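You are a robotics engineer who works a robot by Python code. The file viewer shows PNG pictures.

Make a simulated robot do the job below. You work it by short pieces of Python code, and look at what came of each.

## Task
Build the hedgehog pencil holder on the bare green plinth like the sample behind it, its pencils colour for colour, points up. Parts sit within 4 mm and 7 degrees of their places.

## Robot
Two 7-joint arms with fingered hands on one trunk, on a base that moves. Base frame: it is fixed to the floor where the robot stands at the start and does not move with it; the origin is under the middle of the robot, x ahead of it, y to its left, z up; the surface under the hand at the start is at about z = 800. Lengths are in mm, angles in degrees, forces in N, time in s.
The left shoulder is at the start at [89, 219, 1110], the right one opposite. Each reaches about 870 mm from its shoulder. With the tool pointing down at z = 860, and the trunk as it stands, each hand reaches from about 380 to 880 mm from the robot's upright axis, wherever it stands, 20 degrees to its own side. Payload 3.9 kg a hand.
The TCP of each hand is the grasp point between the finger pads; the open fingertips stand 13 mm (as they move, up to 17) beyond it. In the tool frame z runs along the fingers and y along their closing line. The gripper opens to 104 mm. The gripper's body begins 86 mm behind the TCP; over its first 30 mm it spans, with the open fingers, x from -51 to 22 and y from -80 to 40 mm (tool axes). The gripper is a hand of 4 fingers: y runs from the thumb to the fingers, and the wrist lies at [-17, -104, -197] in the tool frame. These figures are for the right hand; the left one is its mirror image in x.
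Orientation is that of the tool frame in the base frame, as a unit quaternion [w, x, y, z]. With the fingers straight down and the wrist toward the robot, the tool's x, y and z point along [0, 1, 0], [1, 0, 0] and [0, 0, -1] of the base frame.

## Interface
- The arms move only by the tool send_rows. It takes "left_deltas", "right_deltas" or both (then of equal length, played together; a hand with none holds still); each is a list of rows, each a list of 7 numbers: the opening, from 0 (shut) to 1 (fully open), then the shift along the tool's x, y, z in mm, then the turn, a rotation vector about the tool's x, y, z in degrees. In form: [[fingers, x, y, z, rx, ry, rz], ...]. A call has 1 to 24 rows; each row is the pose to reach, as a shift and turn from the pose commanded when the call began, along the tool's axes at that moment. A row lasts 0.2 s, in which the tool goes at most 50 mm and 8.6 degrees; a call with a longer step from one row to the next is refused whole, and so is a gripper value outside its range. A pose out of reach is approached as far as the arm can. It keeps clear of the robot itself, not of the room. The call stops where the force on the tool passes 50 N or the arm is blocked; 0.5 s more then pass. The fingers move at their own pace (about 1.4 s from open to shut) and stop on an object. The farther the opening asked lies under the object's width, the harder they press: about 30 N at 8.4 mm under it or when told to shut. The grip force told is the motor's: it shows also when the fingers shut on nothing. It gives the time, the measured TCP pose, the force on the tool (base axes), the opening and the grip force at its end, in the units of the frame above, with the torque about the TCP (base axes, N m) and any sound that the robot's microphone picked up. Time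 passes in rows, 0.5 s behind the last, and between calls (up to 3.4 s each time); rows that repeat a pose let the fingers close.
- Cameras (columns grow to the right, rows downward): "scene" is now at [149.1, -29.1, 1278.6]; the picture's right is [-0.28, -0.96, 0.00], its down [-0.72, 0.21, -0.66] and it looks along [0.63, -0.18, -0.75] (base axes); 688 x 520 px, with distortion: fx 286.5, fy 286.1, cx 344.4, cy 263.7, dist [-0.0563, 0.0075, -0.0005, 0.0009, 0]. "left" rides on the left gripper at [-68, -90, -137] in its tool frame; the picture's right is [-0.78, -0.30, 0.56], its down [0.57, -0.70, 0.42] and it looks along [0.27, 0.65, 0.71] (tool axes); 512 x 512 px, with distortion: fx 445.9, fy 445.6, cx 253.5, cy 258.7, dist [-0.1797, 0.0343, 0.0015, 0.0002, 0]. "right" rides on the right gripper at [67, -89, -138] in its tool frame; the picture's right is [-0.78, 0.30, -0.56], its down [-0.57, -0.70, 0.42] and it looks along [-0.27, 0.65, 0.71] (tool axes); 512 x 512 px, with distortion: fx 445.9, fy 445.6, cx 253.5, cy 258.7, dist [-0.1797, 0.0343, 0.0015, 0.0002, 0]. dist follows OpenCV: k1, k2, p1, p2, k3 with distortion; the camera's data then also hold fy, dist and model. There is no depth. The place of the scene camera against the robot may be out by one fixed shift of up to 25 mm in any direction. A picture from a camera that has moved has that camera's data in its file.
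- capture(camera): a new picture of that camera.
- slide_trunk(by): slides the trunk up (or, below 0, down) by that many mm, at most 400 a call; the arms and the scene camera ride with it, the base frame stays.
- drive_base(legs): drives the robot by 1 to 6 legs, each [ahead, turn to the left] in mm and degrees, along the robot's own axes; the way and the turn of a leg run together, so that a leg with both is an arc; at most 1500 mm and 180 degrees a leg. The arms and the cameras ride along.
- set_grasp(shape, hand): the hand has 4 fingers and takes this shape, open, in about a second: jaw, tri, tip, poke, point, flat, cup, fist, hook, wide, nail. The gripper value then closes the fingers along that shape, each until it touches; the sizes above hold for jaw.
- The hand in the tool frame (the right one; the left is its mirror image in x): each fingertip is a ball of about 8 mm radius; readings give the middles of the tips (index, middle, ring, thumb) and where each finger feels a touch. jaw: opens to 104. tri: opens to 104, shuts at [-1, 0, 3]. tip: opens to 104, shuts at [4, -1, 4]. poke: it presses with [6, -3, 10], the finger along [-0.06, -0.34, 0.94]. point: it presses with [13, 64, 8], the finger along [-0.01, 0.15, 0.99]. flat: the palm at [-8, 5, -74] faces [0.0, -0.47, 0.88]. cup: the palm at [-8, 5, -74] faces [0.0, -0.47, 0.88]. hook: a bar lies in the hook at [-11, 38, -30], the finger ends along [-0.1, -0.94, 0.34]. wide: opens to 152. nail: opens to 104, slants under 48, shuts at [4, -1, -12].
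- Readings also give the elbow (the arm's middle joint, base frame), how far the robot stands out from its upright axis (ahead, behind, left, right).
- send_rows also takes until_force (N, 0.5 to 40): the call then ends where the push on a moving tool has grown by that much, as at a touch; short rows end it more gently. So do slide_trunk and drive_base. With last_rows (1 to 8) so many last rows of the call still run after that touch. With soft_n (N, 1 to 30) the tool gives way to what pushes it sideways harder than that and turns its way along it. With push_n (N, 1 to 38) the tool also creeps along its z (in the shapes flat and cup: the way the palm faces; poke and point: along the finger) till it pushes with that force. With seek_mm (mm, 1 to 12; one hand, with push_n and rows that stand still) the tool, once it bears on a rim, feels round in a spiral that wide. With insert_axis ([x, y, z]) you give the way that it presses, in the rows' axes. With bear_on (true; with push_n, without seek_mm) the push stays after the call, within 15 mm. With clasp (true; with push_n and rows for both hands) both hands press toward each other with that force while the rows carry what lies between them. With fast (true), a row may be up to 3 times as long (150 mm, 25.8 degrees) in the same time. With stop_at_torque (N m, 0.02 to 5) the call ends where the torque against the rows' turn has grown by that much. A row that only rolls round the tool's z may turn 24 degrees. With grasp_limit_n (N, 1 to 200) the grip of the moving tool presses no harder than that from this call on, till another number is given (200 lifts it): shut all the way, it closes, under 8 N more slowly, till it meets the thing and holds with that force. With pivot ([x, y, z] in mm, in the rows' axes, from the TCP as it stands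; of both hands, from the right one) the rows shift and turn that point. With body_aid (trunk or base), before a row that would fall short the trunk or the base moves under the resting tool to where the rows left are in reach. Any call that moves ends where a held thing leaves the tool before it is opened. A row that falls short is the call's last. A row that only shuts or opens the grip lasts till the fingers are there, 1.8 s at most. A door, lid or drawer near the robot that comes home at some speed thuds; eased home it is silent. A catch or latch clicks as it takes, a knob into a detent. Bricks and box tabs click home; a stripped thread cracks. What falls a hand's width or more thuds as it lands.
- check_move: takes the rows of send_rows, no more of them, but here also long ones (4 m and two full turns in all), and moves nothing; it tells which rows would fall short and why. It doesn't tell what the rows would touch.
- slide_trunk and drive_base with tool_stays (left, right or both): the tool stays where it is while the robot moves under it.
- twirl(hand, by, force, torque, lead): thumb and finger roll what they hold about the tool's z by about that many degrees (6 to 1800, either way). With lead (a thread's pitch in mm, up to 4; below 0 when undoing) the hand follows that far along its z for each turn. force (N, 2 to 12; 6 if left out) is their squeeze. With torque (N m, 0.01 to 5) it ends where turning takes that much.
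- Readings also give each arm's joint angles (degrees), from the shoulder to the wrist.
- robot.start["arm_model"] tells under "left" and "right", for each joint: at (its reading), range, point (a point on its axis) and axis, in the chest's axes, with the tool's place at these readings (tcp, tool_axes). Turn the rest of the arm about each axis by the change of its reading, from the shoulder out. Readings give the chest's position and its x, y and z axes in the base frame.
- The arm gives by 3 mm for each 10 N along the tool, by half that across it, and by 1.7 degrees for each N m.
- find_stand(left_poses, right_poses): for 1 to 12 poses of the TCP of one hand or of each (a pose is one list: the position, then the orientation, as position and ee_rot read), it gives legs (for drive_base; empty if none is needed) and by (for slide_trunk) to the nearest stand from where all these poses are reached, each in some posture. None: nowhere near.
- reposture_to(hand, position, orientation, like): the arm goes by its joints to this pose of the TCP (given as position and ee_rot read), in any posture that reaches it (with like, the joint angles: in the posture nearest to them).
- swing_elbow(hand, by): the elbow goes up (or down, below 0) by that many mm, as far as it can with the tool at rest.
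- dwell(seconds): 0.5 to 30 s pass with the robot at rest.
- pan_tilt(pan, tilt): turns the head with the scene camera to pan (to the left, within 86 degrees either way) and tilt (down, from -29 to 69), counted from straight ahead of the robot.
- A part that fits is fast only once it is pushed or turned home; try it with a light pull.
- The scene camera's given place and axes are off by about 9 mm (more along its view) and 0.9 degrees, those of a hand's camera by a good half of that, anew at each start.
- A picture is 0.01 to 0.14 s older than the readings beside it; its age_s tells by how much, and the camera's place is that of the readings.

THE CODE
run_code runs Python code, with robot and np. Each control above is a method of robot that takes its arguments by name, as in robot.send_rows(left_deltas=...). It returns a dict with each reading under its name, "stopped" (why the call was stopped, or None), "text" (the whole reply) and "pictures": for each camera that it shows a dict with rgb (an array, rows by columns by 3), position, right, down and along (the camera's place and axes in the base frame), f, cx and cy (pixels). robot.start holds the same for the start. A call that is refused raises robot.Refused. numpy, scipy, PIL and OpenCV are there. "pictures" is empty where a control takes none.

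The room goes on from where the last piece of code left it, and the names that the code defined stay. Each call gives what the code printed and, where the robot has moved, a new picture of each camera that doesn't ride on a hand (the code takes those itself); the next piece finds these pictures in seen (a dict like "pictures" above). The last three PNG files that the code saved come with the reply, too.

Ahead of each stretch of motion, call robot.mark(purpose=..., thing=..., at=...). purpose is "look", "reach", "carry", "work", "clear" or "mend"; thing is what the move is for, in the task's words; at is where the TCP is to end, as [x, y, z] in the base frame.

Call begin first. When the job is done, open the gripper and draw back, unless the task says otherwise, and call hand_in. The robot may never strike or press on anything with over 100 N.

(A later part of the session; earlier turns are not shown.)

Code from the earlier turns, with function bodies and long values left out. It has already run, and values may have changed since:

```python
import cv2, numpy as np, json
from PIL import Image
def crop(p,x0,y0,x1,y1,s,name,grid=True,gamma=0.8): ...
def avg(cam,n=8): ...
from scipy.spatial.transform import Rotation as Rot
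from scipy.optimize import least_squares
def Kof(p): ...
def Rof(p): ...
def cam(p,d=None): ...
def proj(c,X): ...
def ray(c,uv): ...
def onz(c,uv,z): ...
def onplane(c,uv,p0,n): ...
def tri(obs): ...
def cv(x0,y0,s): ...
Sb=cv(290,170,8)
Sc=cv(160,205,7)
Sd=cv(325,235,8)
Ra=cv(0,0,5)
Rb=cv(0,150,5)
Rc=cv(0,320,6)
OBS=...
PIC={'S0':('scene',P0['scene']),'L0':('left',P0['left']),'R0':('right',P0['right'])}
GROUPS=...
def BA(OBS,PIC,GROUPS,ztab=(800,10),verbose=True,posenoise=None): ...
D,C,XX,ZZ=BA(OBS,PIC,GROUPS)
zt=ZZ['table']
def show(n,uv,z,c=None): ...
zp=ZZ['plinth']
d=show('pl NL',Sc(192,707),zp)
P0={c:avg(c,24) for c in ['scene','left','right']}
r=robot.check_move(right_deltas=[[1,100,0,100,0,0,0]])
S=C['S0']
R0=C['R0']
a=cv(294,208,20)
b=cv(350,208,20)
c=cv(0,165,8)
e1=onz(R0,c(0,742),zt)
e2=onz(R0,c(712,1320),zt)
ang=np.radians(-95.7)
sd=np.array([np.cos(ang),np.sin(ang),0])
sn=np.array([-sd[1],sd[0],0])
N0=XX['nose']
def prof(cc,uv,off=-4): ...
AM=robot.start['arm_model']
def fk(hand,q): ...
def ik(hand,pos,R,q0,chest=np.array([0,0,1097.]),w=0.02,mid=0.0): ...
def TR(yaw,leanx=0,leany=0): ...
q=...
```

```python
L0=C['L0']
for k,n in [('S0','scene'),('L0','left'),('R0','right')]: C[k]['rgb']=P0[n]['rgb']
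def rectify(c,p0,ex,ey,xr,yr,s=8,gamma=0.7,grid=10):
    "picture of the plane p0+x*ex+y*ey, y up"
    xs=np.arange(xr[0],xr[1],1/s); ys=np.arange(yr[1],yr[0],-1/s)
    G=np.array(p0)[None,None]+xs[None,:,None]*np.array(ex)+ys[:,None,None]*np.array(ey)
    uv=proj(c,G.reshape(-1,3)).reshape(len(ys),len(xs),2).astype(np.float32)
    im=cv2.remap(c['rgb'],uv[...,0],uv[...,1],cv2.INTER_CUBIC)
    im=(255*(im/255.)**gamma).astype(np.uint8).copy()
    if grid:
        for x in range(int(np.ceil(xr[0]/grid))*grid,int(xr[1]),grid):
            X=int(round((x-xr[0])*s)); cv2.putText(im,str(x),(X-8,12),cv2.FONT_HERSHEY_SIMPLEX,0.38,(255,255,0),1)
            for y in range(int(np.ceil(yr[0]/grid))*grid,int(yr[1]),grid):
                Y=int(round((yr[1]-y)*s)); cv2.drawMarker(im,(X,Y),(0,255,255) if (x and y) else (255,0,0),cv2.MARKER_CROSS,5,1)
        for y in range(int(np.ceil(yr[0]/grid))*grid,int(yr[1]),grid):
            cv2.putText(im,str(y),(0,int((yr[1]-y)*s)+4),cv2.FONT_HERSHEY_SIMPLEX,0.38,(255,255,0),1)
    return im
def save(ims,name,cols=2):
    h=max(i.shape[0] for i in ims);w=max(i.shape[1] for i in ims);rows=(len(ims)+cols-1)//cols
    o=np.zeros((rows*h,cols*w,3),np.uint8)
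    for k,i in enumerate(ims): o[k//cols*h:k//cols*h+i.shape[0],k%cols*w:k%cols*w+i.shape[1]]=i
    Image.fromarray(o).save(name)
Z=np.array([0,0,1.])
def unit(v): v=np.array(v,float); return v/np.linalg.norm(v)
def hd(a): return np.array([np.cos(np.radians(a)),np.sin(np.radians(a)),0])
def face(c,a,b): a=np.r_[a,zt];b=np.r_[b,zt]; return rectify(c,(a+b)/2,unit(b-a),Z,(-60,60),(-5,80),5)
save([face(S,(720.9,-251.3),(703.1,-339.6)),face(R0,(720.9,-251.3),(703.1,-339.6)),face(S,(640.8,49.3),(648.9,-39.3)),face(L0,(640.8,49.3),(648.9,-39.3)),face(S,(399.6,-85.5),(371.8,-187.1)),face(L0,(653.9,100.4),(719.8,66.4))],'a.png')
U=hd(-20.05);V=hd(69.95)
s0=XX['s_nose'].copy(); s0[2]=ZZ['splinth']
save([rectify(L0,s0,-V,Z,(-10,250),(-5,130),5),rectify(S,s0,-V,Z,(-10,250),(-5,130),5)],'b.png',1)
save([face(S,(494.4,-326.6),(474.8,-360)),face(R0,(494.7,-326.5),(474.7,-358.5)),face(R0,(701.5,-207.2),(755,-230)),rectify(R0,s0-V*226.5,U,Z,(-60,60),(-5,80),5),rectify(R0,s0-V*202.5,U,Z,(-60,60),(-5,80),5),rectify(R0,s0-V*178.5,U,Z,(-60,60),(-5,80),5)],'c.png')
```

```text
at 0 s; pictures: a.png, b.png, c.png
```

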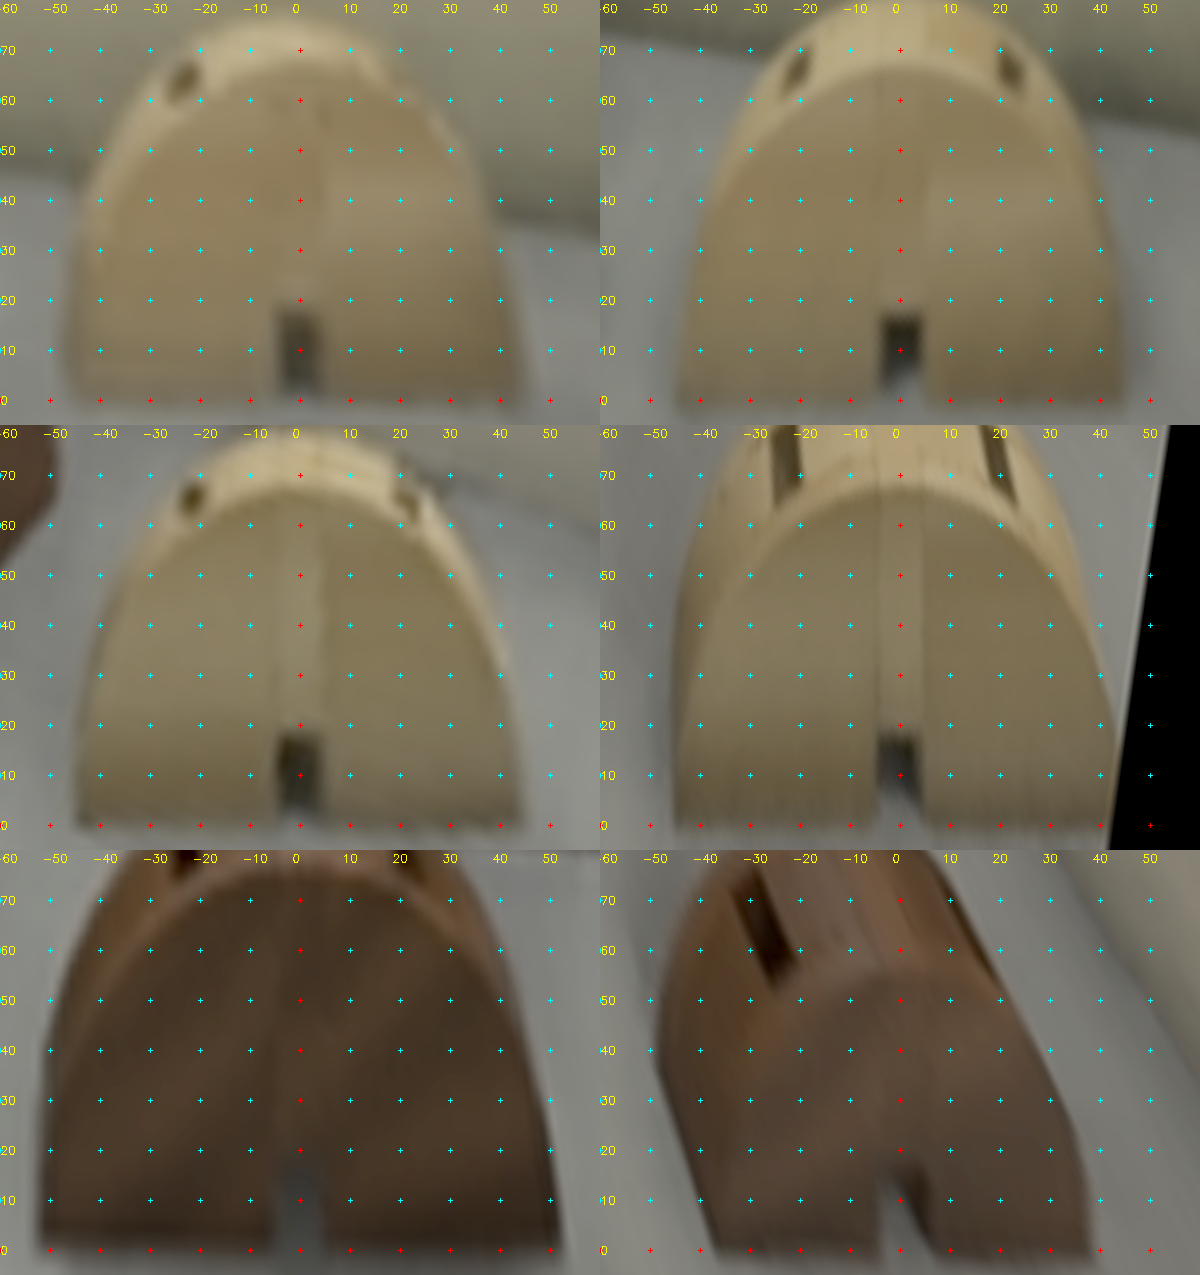

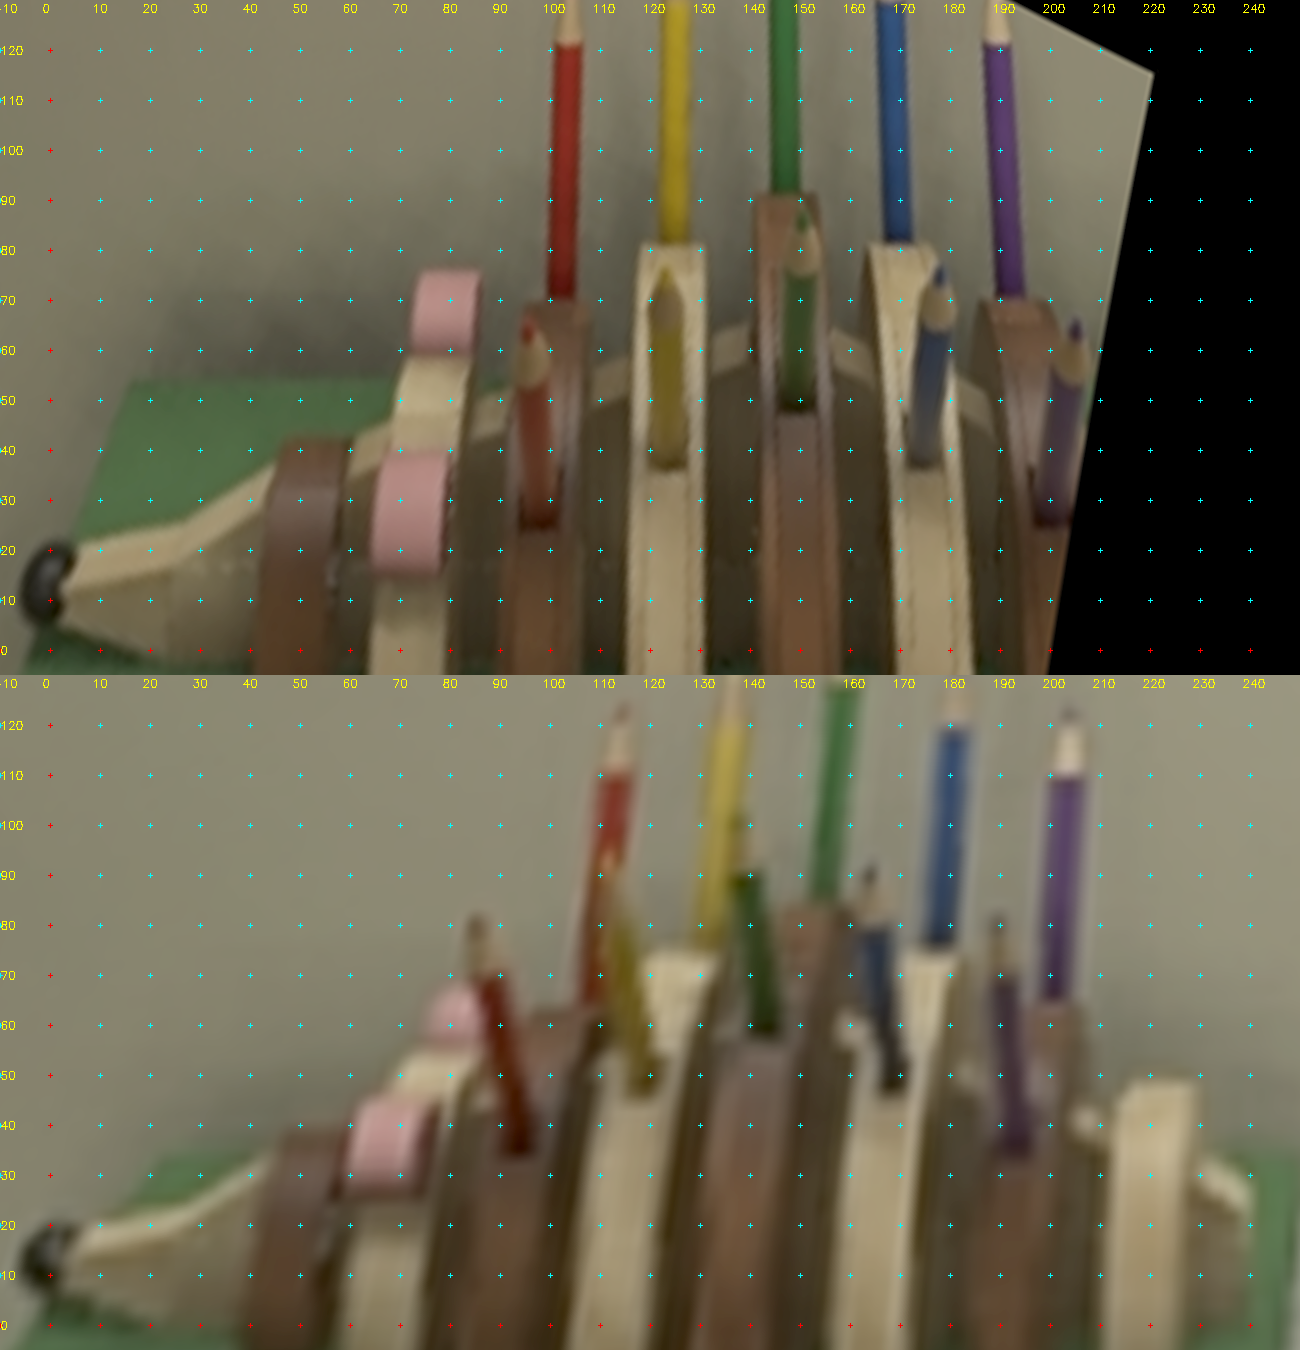

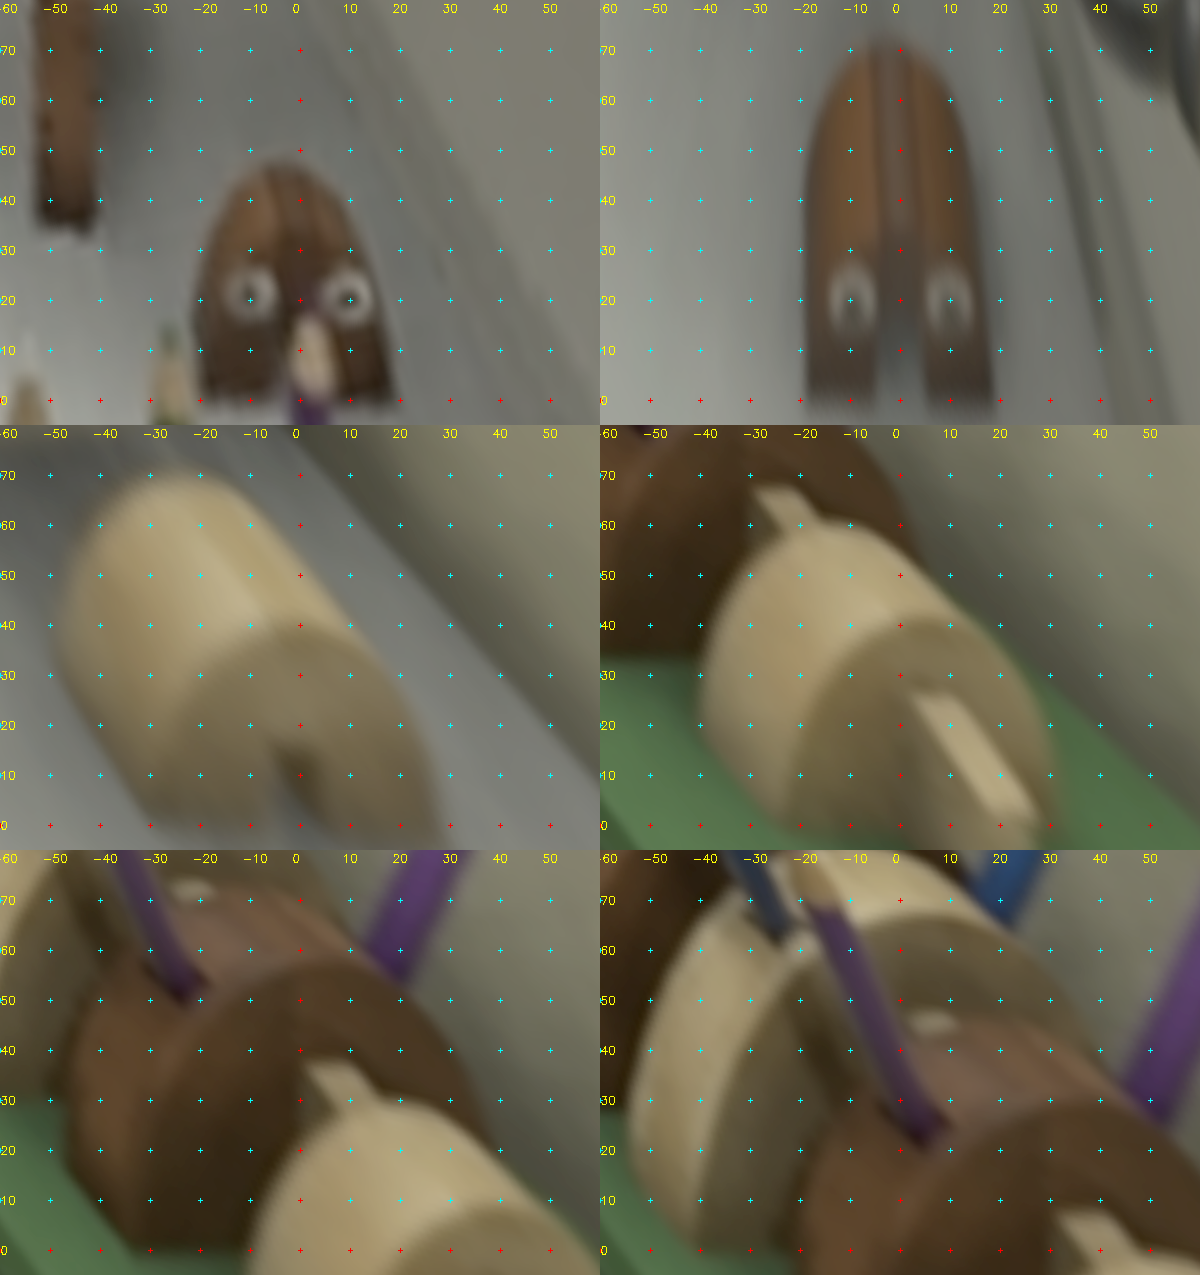

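```python
ST=dict(robot.start)
def upd(r):
    global ST
    ST.update({k:v for k,v in r.items() if k not in('pictures',)}); return r
def pose(h):
    q=ST[h+'_ee_rot']; return np.array(ST[h+'_position'],float),Rot.from_quat([q[1],q[2],q[3],q[0]]).as_matrix()
def angs(R,near=0):
    M=R@np.array([[0,1,0],[1,0,0],[0,0,-1.]])  # = Rz(yaw) * Rx(ly) * Ry(lx)
    y,ly,lx=Rot.from_matrix(M).as_euler('ZXY',degrees=True)
    return (y-near+180)%360-180+near,lx,ly
YAW={'left':0.,'right':0.}
def cur(h):
    p,R=pose(h); y,lx,ly=angs(R,YAW[h]); YAW[h]=y; return np.r_[p,y,lx,ly]
OPEN={'left':1.,'right':1.}
def plan(h,wps,v=42,w=7.8,blend=30,acc=2.5,start=None):
    "wps: [x,y,z,yaw,lx,ly,open(,speed)] ; returns list of the same, one per row"
    W=[np.r_[cur(h) if start is None else start,OPEN[h],v]]+[np.r_[p,v][:8] for p in wps]
    W=np.array(W,float); sc=np.array([1,1,1,5,5,5,0,0.])
    L=[max(np.linalg.norm((W[i+1]-W[i])*sc),1e-6) for i in range(len(W)-1)]
    pts=[W[0].copy()]
    for i in range(len(W)-1):
        bl=blend if np.isscalar(blend) else None
        b0=0 if i==0 else min(bl if bl is not None else blend[i-1],L[i]/2,L[i-1]/2)
        b1=0 if i==len(W)-2 else min(bl if bl is not None else blend[i],L[i]/2,L[i+1]/2)
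        a=W[i]+(W[i+1]-W[i])*b0/L[i]; b=W[i+1]-(W[i+1]-W[i])*b1/L[i]
        for t in np.linspace(0,1,60)[1:]:
            p=a+(b-a)*t; p[7]=W[i+1][7]; pts.append(p)
        if b1>0:
            c=W[i+1]+(W[i+2]-W[i+1])*b1/L[i+1]
            for t in np.linspace(0,1,30)[1:]:
                p=(1-t)**2*b+2*t*(1-t)*W[i+1]+t*t*c; p[7]=W[i+1][7]*(1-t)+W[i+2][7]*t; pts.append(p)
    pts=np.array(pts); Rs=Rot.from_matrix([TR(*p[3:6]) for p in pts])
    dp=np.linalg.norm(np.diff(pts[:,:3],axis=0),axis=1); dr=np.degrees((Rs[:-1].inv()*Rs[1:]).magnitude())
    ds=np.maximum(np.maximum(dp/42,dr/w),1e-7); vm=np.minimum(1,ds/np.maximum(dp/pts[1:,7],1e-9))
    vv=np.r_[0.15,np.minimum(vm[:-1],vm[1:]),min(0.12,vm[-1])]; a=1/acc
    for i in range(len(ds)): vv[i+1]=min(vv[i+1],np.sqrt(vv[i]**2+2*a*ds[i]))
    for i in range(len(ds))[::-1]: vv[i]=min(vv[i],np.sqrt(vv[i+1]**2+2*a*ds[i]))
    T=np.r_[0,np.cumsum(2*ds/(vv[:-1]+vv[1:]))]; n=max(1,int(np.ceil(T[-1])))
    return np.array([[np.interp(t,T,pts[:,k]) for k in range(7)] for t in np.linspace(0,T[-1],n+1)[1:]])
def torows(h,path,ref=None):
    p0,R0=pose(h) if ref is None else (ref[:3],TR(*ref[3:6]))
    return [[float(np.clip(q[6],0,1))]+(R0.T@(q[:3]-p0)).tolist()+np.degrees(Rot.from_matrix(R0.T@TR(*q[3:6])).as_rotvec()).tolist() for q in path]
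def rep(r,h):
    ex={k:v for k,v in r.items() if k not in robot.start and k not in('text',)}
    print('t',r.get('t'),'stop:',r['stopped'],'|',h,np.round(cur(h),2).tolist(),'F',r[h+'_wrist_force'],'T',r[h+'_wrist_torque'],'open',r[h+'_opening'],'grip',r[h+'_gripper_force'],ex)
def run(h,path,**kw):
    n=int(np.ceil(len(path)/24)); ref=None
    for ch in np.array_split(path,n):
        r=upd(robot.send_rows(**{h+'_deltas':torows(h,ch,ref)},**kw)); OPEN[h]=ch[-1][6]; ref=ch[-1]
        if not r['stopped']: YAW[h]=ch[-1][3]
        rep(r,h)
        if r['stopped']: break
    return r
def chk(h,path):
    idx=np.unique(np.linspace(0,len(path)-1,min(24,len(path))).round().astype(int))
    print(len(path),'rows:',robot.check_move(**{h+'_deltas':torows(h,path[idx])})['text'].split('\n')[0])
def go(h,wps,v=42,blend=30,**kw): return run(h,plan(h,wps,v=v,blend=blend),**kw)
print(angs(TR(30,10,-20)))
robot.mark(purpose='reach',thing='spine of the hedgehog',at=[611,-169,844])
r=upd(robot.set_grasp(shape='tri',hand='right')); print(r['text'])
p=avg('right',4); crop(p,0,0,512,512,2,'a.png')
```

```text
(np.float64(30.0), np.float64(10.0), np.float64(-20.000000000000004))
t: 0.9
left_position: [549.3, 109.4, 1124.0]
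left_ee_rot: [0.0, 0.707, 0.707, -0.001]
left_wrist_force: [-0.1, -0.3, 0.7]
left_wrist_torque: [-0.02, -0.03, 0.01]
left_opening: 103.4
left_gripper_force: 0.1
left_shape: jaw
left_fingertips: [[-12.3, 58.9, 3.4], [11.2, 59.4, 4.0], [34.6, 60.2, -0.5], [-0.3, -59.3, 1.0]]
left_joint angles: [68.6, 45.8, -27.4, 117.5, 57.9, -115.2, 61.2]
left_elbow: [339.7, 360.2, 1079.0]
right_position: [487.0, -325.4, 1091.2]
right_ee_rot: [-0.001, 0.708, 0.706, 0.001]
right_wrist_force: [-0.7, 0.2, 0.7]
right_wrist_torque: [0.03, 0.0, -0.01]
right_opening: 103.7
right_gripper_force: 0.0
right_shape: tri
right_fingertips: [[12.2, 58.9, 3.5], [-10.5, 59.4, 3.6], [-30.7, -6.9, -51.3], [0.3, -59.8, 0.8]]
right_joint angles: [50.2, 121.2, -28.3, 131.5, 102.5, -61.4, 42.0]
right_elbow: [57.3, -477.5, 1242.4]
trunk travel left (down, up): [-550.0, 390.0]
robot x, y, heading: [-0.4, -1.7, -0.4]
stands out: [626.0, 235.0, 437.0, 556.0]
chest position: [-0.3, 0.8, 1097.5]
chest axes: [[1.0, 0.0, -0.0001], [0.0, 1.0, 0.0001], [0.0001, -0.0001, 1.0]]
head pan, tilt: [-16.3, 48.8]
at 1 s; pictures: scene, a.png
```

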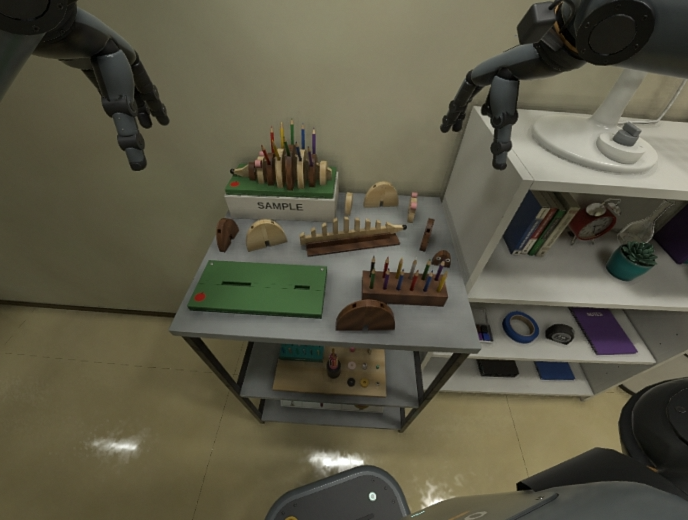

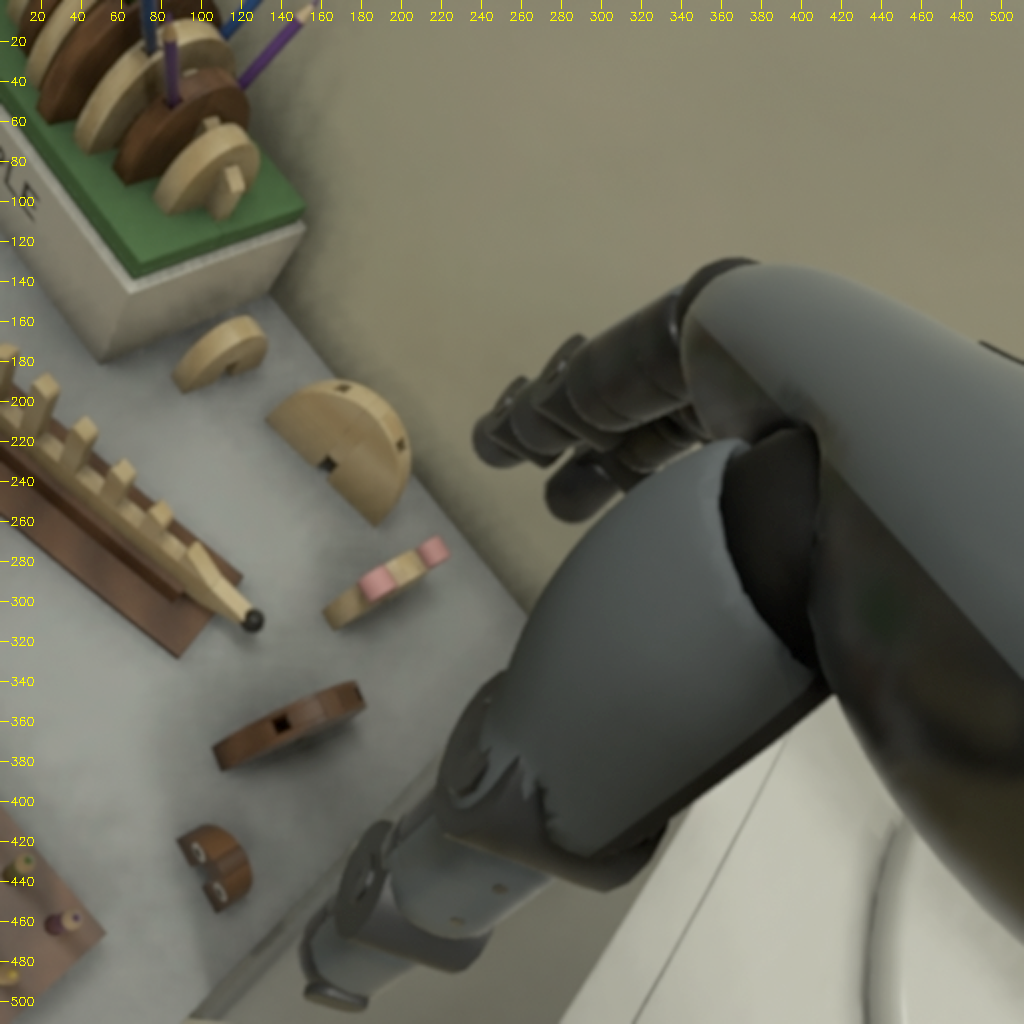

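```python
g=N0+sd*(-136); print(g)
path=plan('right',[[590,-185,1000,-5,0,0,0.6],[g[0],g[1],905,-5.7,0,0,0.4]],blend=60)
chk('right',path)
robot.mark(purpose='reach',thing='spine of the hedgehog',at=[g[0],g[1],844])
r=run('right',path); print(r['text'])
def snap(name,n=8,cams=('scene','left','right')):
    out=[]
    for c in cams:
        k=c[0].upper()+str(name); p=avg(c,n); PIC[k]=(c,p); C[k]=cam(p,D[c]); HP[k]=dict(ST); out.append(k)
    return out
HP={'R0':dict(robot.start),'L0':dict(robot.start),'S0':dict(robot.start)}
snap(1)
crop(C['R1']['rgb'],0,0,512,512,2,'a.png')
crop(C['S1']['rgb'],260,60,480,280,5,'b.png')
```

```text
[ 608.4 -167.6  839.5]
9 rows: every row is in reach
t 3.2 stop: None | right [608.5, -167.8, 904.5, -5.84, 0.31, -0.34] F [0.3, 0.1, 0.4] T [-0.01, 0.04, -0.02] open 41.8 grip 0.1 {"right joints allow a turn about the tool's z of": [110.0, -220.0]}
t: 3.2
left_position: [549.5, 109.4, 1123.8]
left_ee_rot: [0.0, 0.707, 0.707, -0.001]
left_wrist_force: [0.0, 0.2, -0.5]
left_wrist_torque: [-0.04, 0.01, -0.02]
left_opening: 103.4
left_gripper_force: 0.0
left_shape: jaw
left_fingertips: [[-12.3, 58.9, 3.4], [11.2, 59.4, 4.0], [34.6, 60.2, -0.5], [-0.3, -59.3, 1.0]]
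left_joint angles: [69.2, 45.7, -27.3, 117.1, 58.2, -115.4, 61.1]
left_elbow: [342.8, 359.5, 1080.4]
right_position: [608.5, -167.8, 904.5]
right_ee_rot: [0.0, 0.742, 0.67, -0.004]
right_wrist_force: [0.3, 0.1, 0.4]
right_wrist_torque: [-0.01, 0.04, -0.02]
right_opening: 41.8
right_gripper_force: 0.1
right_shape: tri
right_fingertips: [[8.8, 28.4, 4.4], [-11.2, 27.9, 3.5], [-29.7, -6.1, -54.2], [1.4, -29.5, 2.1]]
right_joint angles: [55.5, 63.6, -54.5, 117.4, 46.7, -79.7, 70.5]
right_elbow: [275.3, -436.3, 1056.0]
right joints allow a turn about the tool's z of: [110.0, -220.0]
trunk travel left (down, up): [-550.0, 390.0]
robot x, y, heading: [-0.4, -1.7, -0.4]
stands out: [673.0, 235.0, 436.0, 505.0]
chest position: [0.4, -1.5, 1094.3]
chest axes: [[1.0, 0.0, -0.0002], [0.0, 1.0, 0.0], [0.0002, 0.0, 1.0]]
head pan, tilt: [-16.3, 48.8]
at 3 s; pictures: scene, a.png, b.png
```

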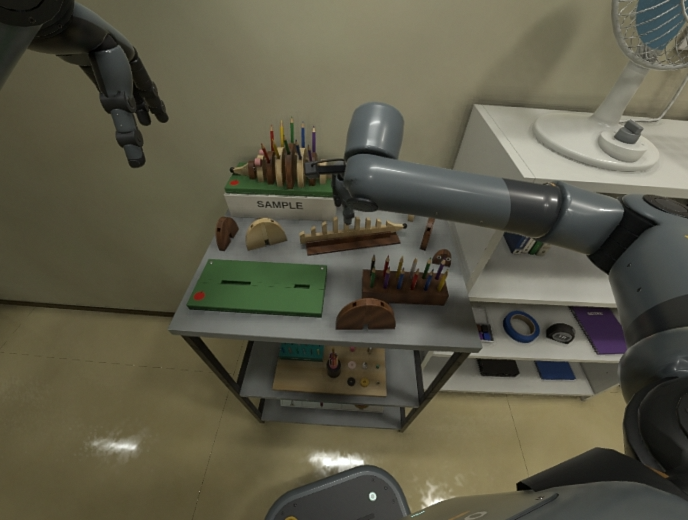

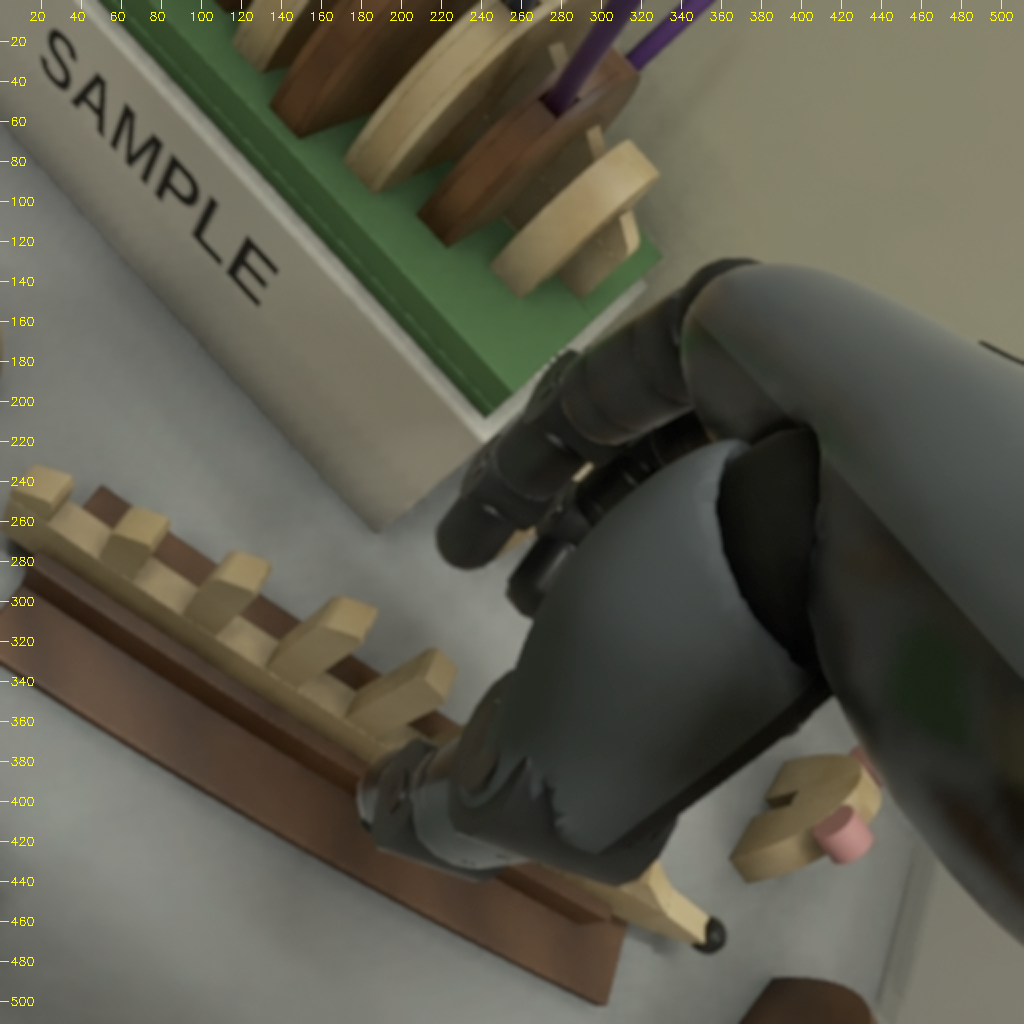

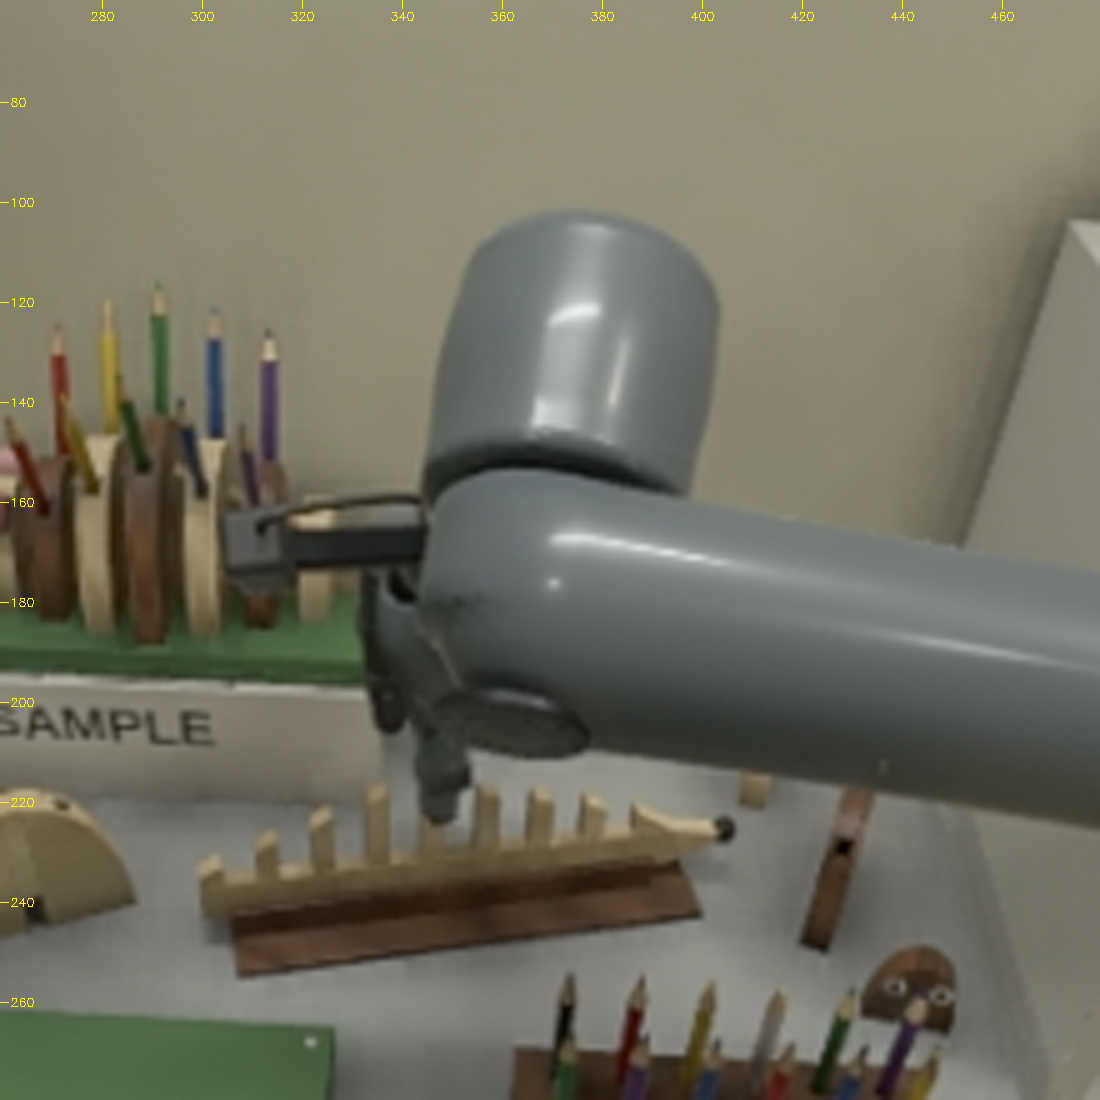

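```python
crop(C['R1']['rgb'],0,215,250,435,5,'a.png')
crop(C['R1']['rgb'],270,360,460,512,6,'b.png')
crop(C['R1']['rgb'],110,0,350,280,4,'c.png')
```

```text
at 3 s; pictures: a.png, b.png, c.png
```

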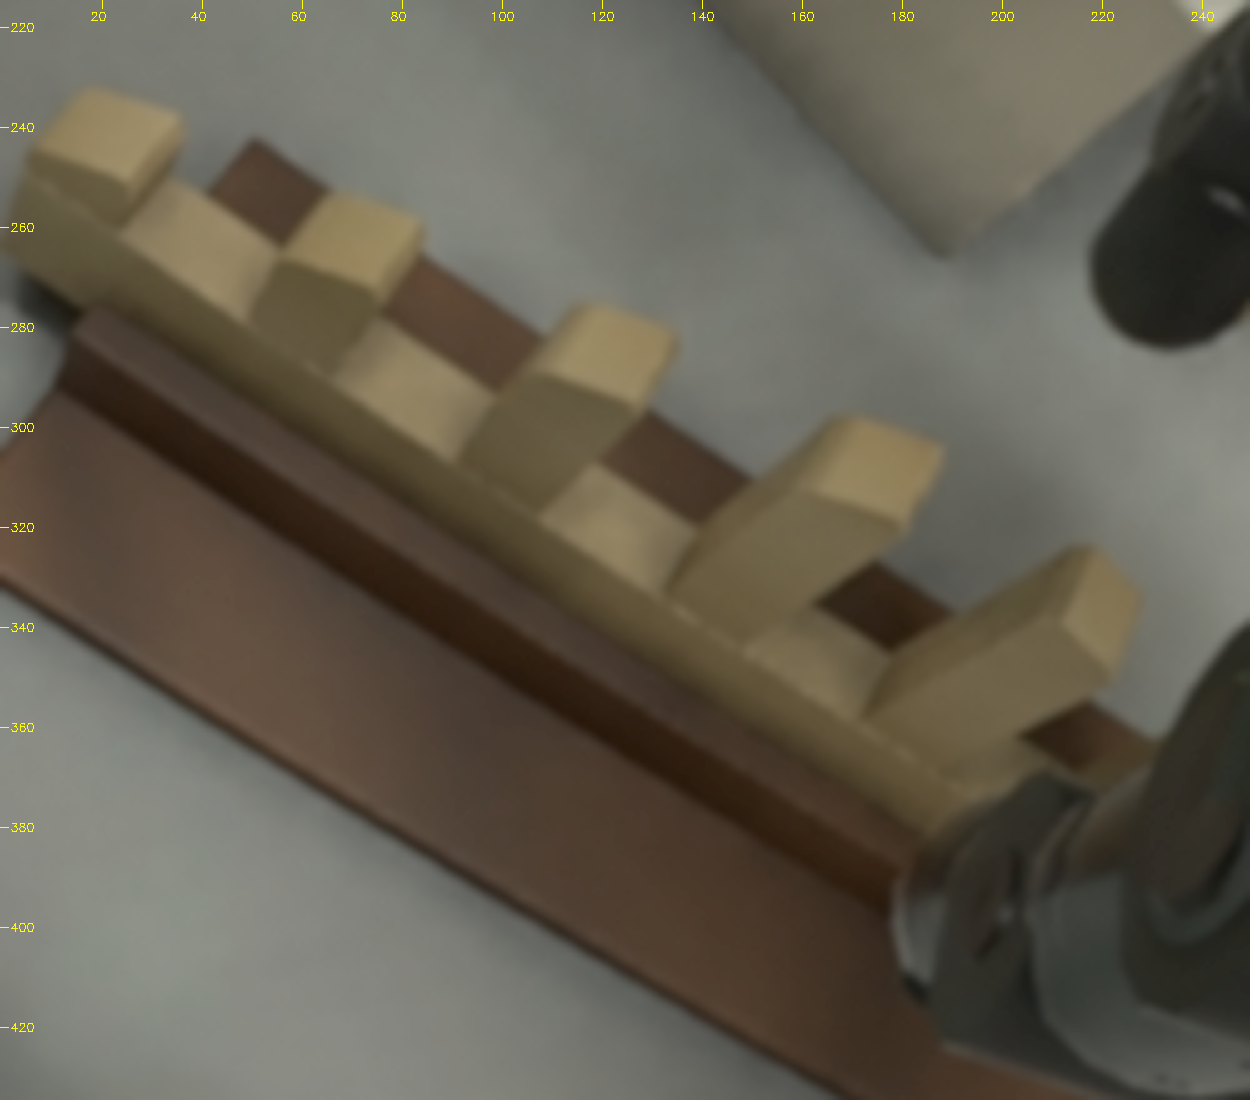

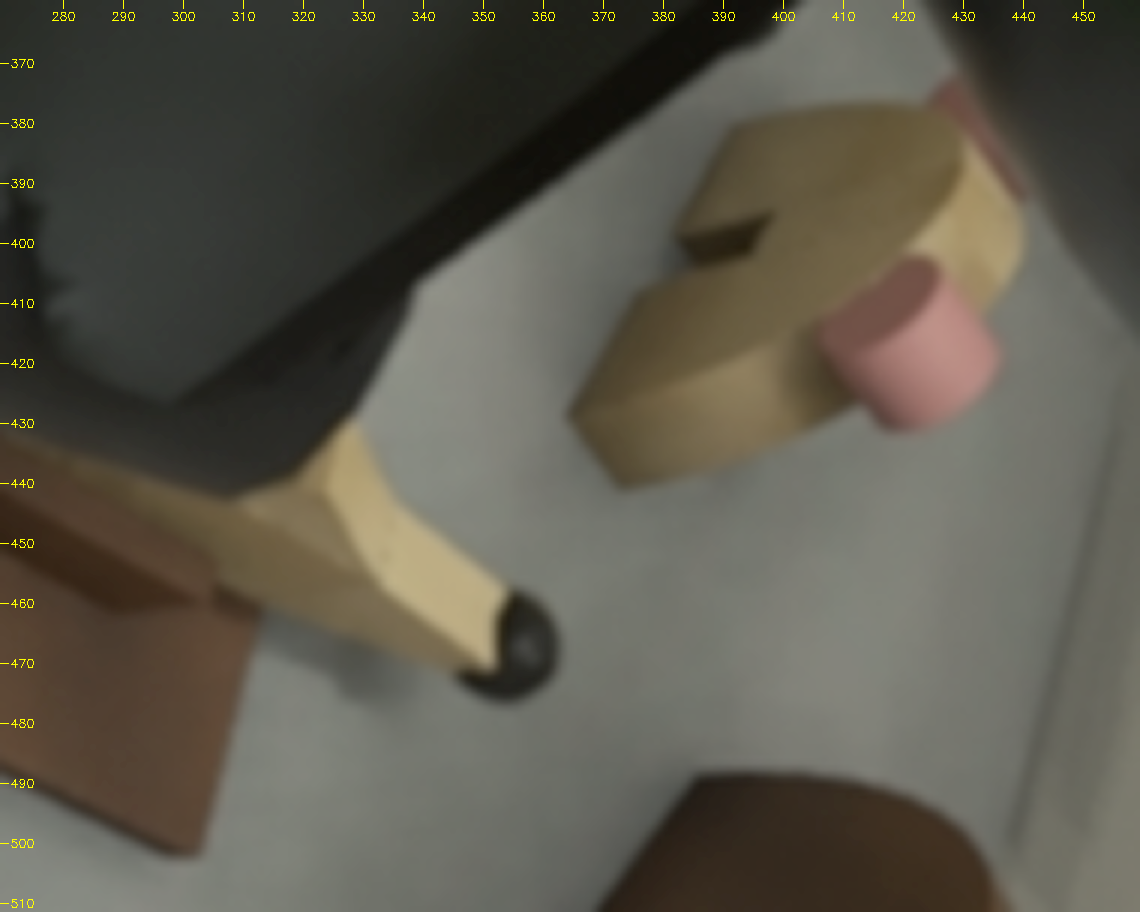

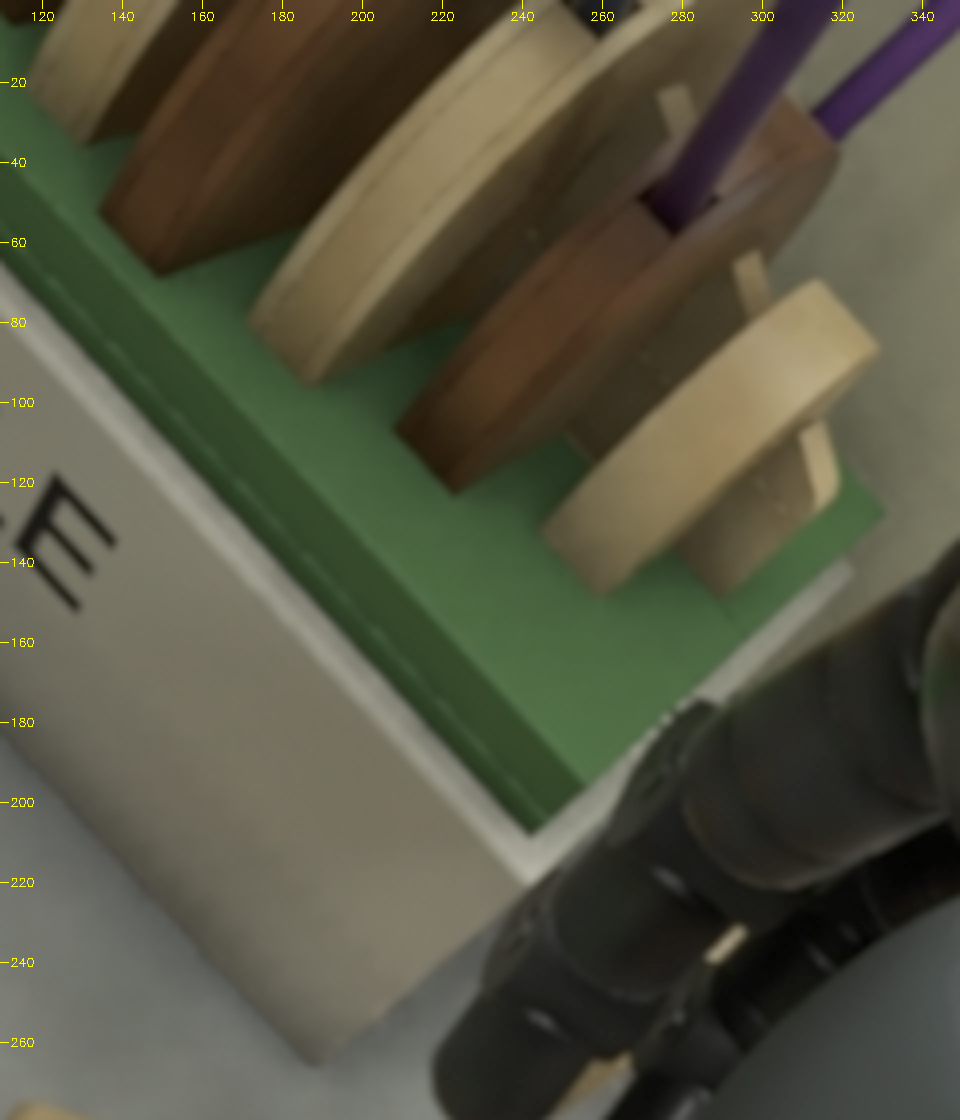

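```python
a=cv(0,215,5);b=cv(270,360,6);c=cv(110,0,4);r0=cv(0,165,8);s1=cv(294,208,20)
def add(k,**o): OBS.setdefault(k,{}).update(o)
add('nose',R1=b(506,647),R0=r0(1014,1163))
add('stand_NR',R1=b(197,859),R0=r0(712,1318))
add('box_NRb',R1=a(943,259),R0=r0(403,140))
add('s_plNR',R1=c(585,783)); add('s_plFR',R1=c(886,514))
add('s_plNRb',R1=c(531,838),R0=Ra(337,700))
add('s_purB',R1=c(456,496),R0=Ra(317,465)); add('s_purA',R1=c(393,430),R0=Ra(281,418))
add('s_bluB',R1=c(313,387),R0=Ra(221,387)); add('s_grnB',R1=c(160,279),R0=Ra(125,312)); add('s_grnA',R1=c(99,211),R0=Ra(92,272))
add('s_tailB',R1=c(601,599),R0=Ra(423,541))
add('T5a',R1=a(1057,617),R0=r0(130,212)); add('T5b',R1=a(1108,687),R0=r0(192,275)); add('T5c',R1=a(1087,540),R0=r0(190,168)); add('T5d',R1=a(1145,597),R0=r0(245,230))
add('T5e',R1=a(864,719),R0=r0(80,398))
add('T1a',R1=a(26,156),S0=s1(120,590)); add('T2b',R1=a(376,292),S0=s1(432,440)); add('T3b',R1=a(641,408),S0=s1(655,355)); add('T4b',R1=a(900,530),S0=s1(875,250))
add('ears_NL',R1=b(566,414),R0=Rb(803,781),S0=Sb(941,417)); add('ears_NR',R1=b(623,491),R0=Rb(838,828),S0=Sb(982,421))
GROUPS['table']+=['ears_NL','ears_NR']; GROUPS['splinth']+=['s_purB','s_purA','s_bluB','s_grnB','s_grnA','s_tailB']
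D,C,XX,ZZ=BA(OBS,PIC,GROUPS)
def hpose(k,h):
    q=HP[k][h+'_ee_rot']; return np.array(HP[k][h+'_position'],float),Rot.from_quat([q[1],q[2],q[3],q[0]]).as_matrix()
def tips(k,h): p,R=hpose(k,h); return p+np.array(HP[k][h+'_fingertips'])@R.T
def circles(k,h,box,s):
    im=crop(C[k]['rgb'],*box,s,'tmp0.jpg',gamma=0.6)
    for t in tips(k,h):
        uv=proj(C[k],t)[0]; rr=8*C[k]['K'][0,0]/((t-C[k]['t'])@C[k]['R'][:,2])
        cv2.circle(im,tuple(((uv-box[:2]+0.5)*s).round().astype(int).tolist()),int(rr*s),(0,255,0),1)
    return im
save([circles('R0','right',(130,180,330,512),3),circles('R1','right',(130,180,330,512),3)],'a.png')
```

```text
scene [-9.85, 2.87, 1.98, 0.06, 1.19, -0.15]
left [-4.15, 0.18, 4.93, -0.21, -0.48, -0.0]
right [3.15, 6.35, -1.75, -0.5, 0.5, -0.26]
{'table': np.float64(796.2), 'plinth': np.float64(812.2), 'splinth': np.float64(881.1)}
pl_FL [631.1 135.8 812.2] 0.3
pl_screwL [619.7 130.8 810.3] 0.1
pl_apple [533.7 152.4 812.3] 0.3
pl_NL [519.1 176.4 812.2] 0.3
slotA_FL [562.5 108.2 812.1] 0.5
slotA_NR [533.3  54.2 812.3] 0.5
s_nose [840.9  56.4 894.9] 0.0
s_apple [802.3  55.8 881.2] 0.3
s_redF [848.7 -57.3 989.7] 0.0
s_yelF [ 839.6  -80.8 1000.6] 0.1
s_grnF [ 834.2 -105.  1008.3] 0.2
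s_redN [763.  -26.2 988.2] 0.2
s_grnN [ 745.6  -73.2 1008.3] 0.0
s_bluN [738.1 -97.1 997.1] 0.2
s_purN [ 728.4 -119.6  988.6] 0.2
s_purF [ 816.4 -151.8  987.5] 0.6
s_plNL [785.6  79.7 881.1] 0.5
s_plNR [ 699.2 -164.   880.6] 1.0
s_plFR [ 809.  -205.2  881.2] 0.3
box_NRb [ 693.6 -167.4  796.2] 0.3
box_NLb [786.2  87.5 796.1] 0.5
nose [ 600.9 -313.4  823.9] 0.4
stand_NR [ 573.  -294.   800.2] 0.7
lb_L [ 731.5 -259.8  796.1] 0.5
lb_R [ 713.3 -351.6  796.1] 0.8
lb_h1 [ 731.9 -284.   859.2] 0.2
br_h [ 553.1 -345.7  846.5] 0.1
eyeL [ 490.5 -344.5  820. ] 0.1
eyeR [ 479.8 -361.4  820.1] 0.0
p_grnF [ 442.1 -279.1  888.1] 0.1
p_purF [ 433.3 -303.2  888.2] 0.1
bl_h [680.2 103.6 846.4] 0.1
ll_h1 [656.9  30.  859.3] 0.1
ll_h2 [661.4 -15.  858.3] 0.2
ll_L [648.4  53.7 796.2] 0.4
bl_NR [662.2 106.  796.3] 0.3
s_plNRb [ 699.8 -164.8  865.3] 0.3
s_purB [ 734.8 -129.8  881.2] 0.1
s_purA [ 739.3 -117.   881.1] 0.4
s_bluB [ 736.2 -103.7  881.3] 0.4
s_grnB [737.  -77.3 881.1] 0.4
s_grnA [741.8 -64.6 881.1] 0.4
s_tailB [ 735.4 -156.9  881.1] 0.3
T5a [ 611.8 -167.5  872.5] 0.6
T5b [ 610.5 -176.5  868.2] 1.3
T5c [ 621.3 -168.6  871.4] 0.1
T5d [ 620.4 -177.3  868.7] 0.0
T5e [ 612.9 -167.8  829.9] 0.6
T1a [621.4 -66.6 835.1] 0.0
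T2b [ 619.3 -101.7  850.6] 0.4
T3b [ 618.7 -127.7  857.1] 0.1
T4b [ 612.9 -151.   871.3] 0.2
ears_NL [ 643.4 -347.1  796.2] 0.3
ears_NR [ 637.2 -359.1  796.3] 0.5
at 3 s; pictures: a.png
```

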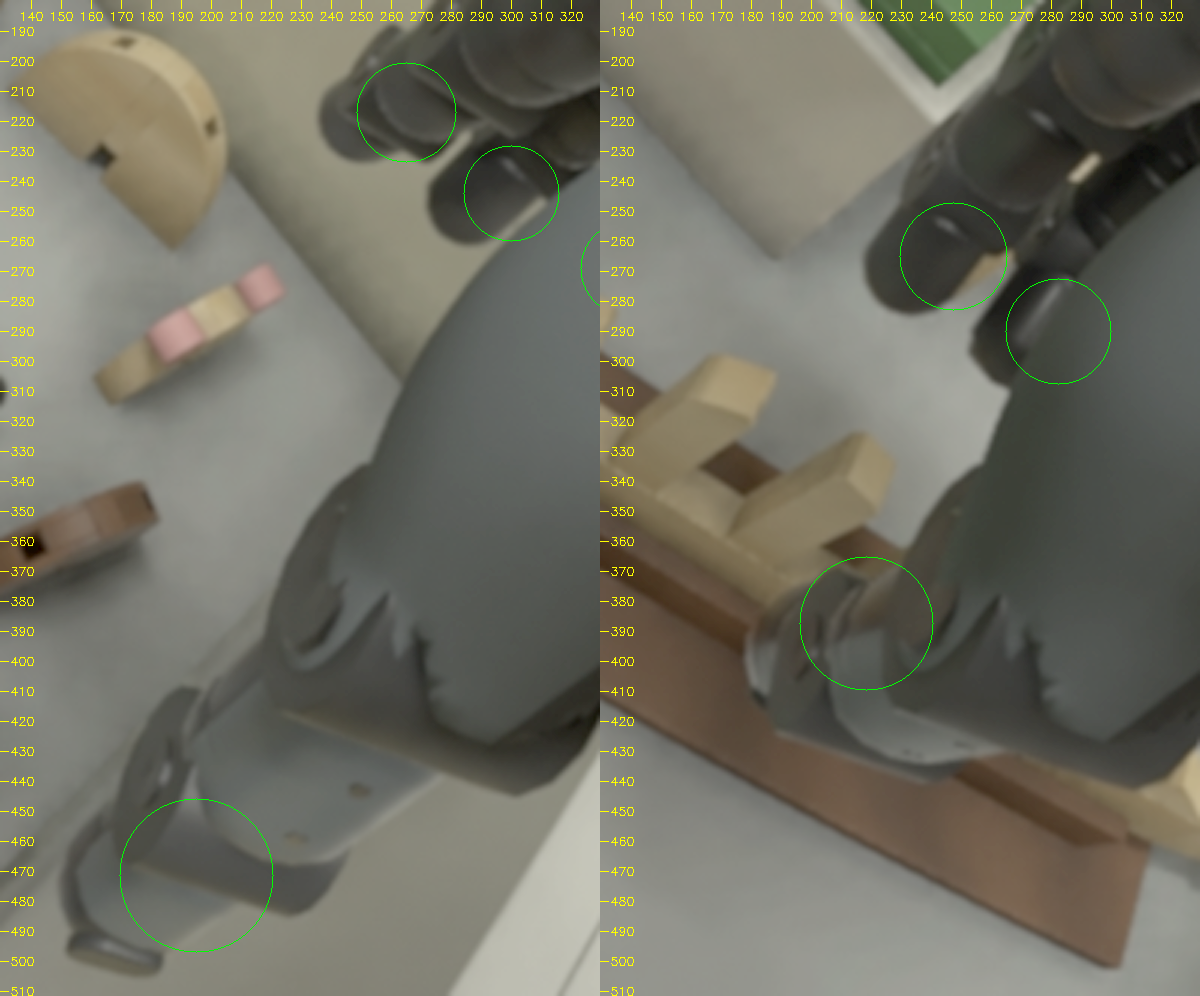

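```python
def circ2(k,h,box,s):
    im=crop(C[k]['rgb'],*box,s,'tmp0.jpg',gamma=0.55)
    for cc,col in ((C[k],(0,255,0)),(cam(PIC[k][1]),(255,0,0))):
        for t in tips(k,h):
            uv=proj(cc,t)[0]; rr=8*cc['K'][0,0]/((t-cc['t'])@cc['R'][:,2])
            cv2.circle(im,tuple(((uv-box[:2]+0.5)*s).round().astype(int).tolist()),int(rr*s),col,1)
    return im
save([circ2('L0','left',(170,170,380,512),3),circ2('R0','right',(130,170,340,512),3)],'a.png')
save([circ2('S0','left',(70,40,190,185),5),circ2('S0','right',(420,40,540,185),5)],'b.png')
save([circ2('S1','right',(315,160,375,240),10)],'c.png',1)
```

```text
at 3 s; pictures: a.png, b.png, c.png
```

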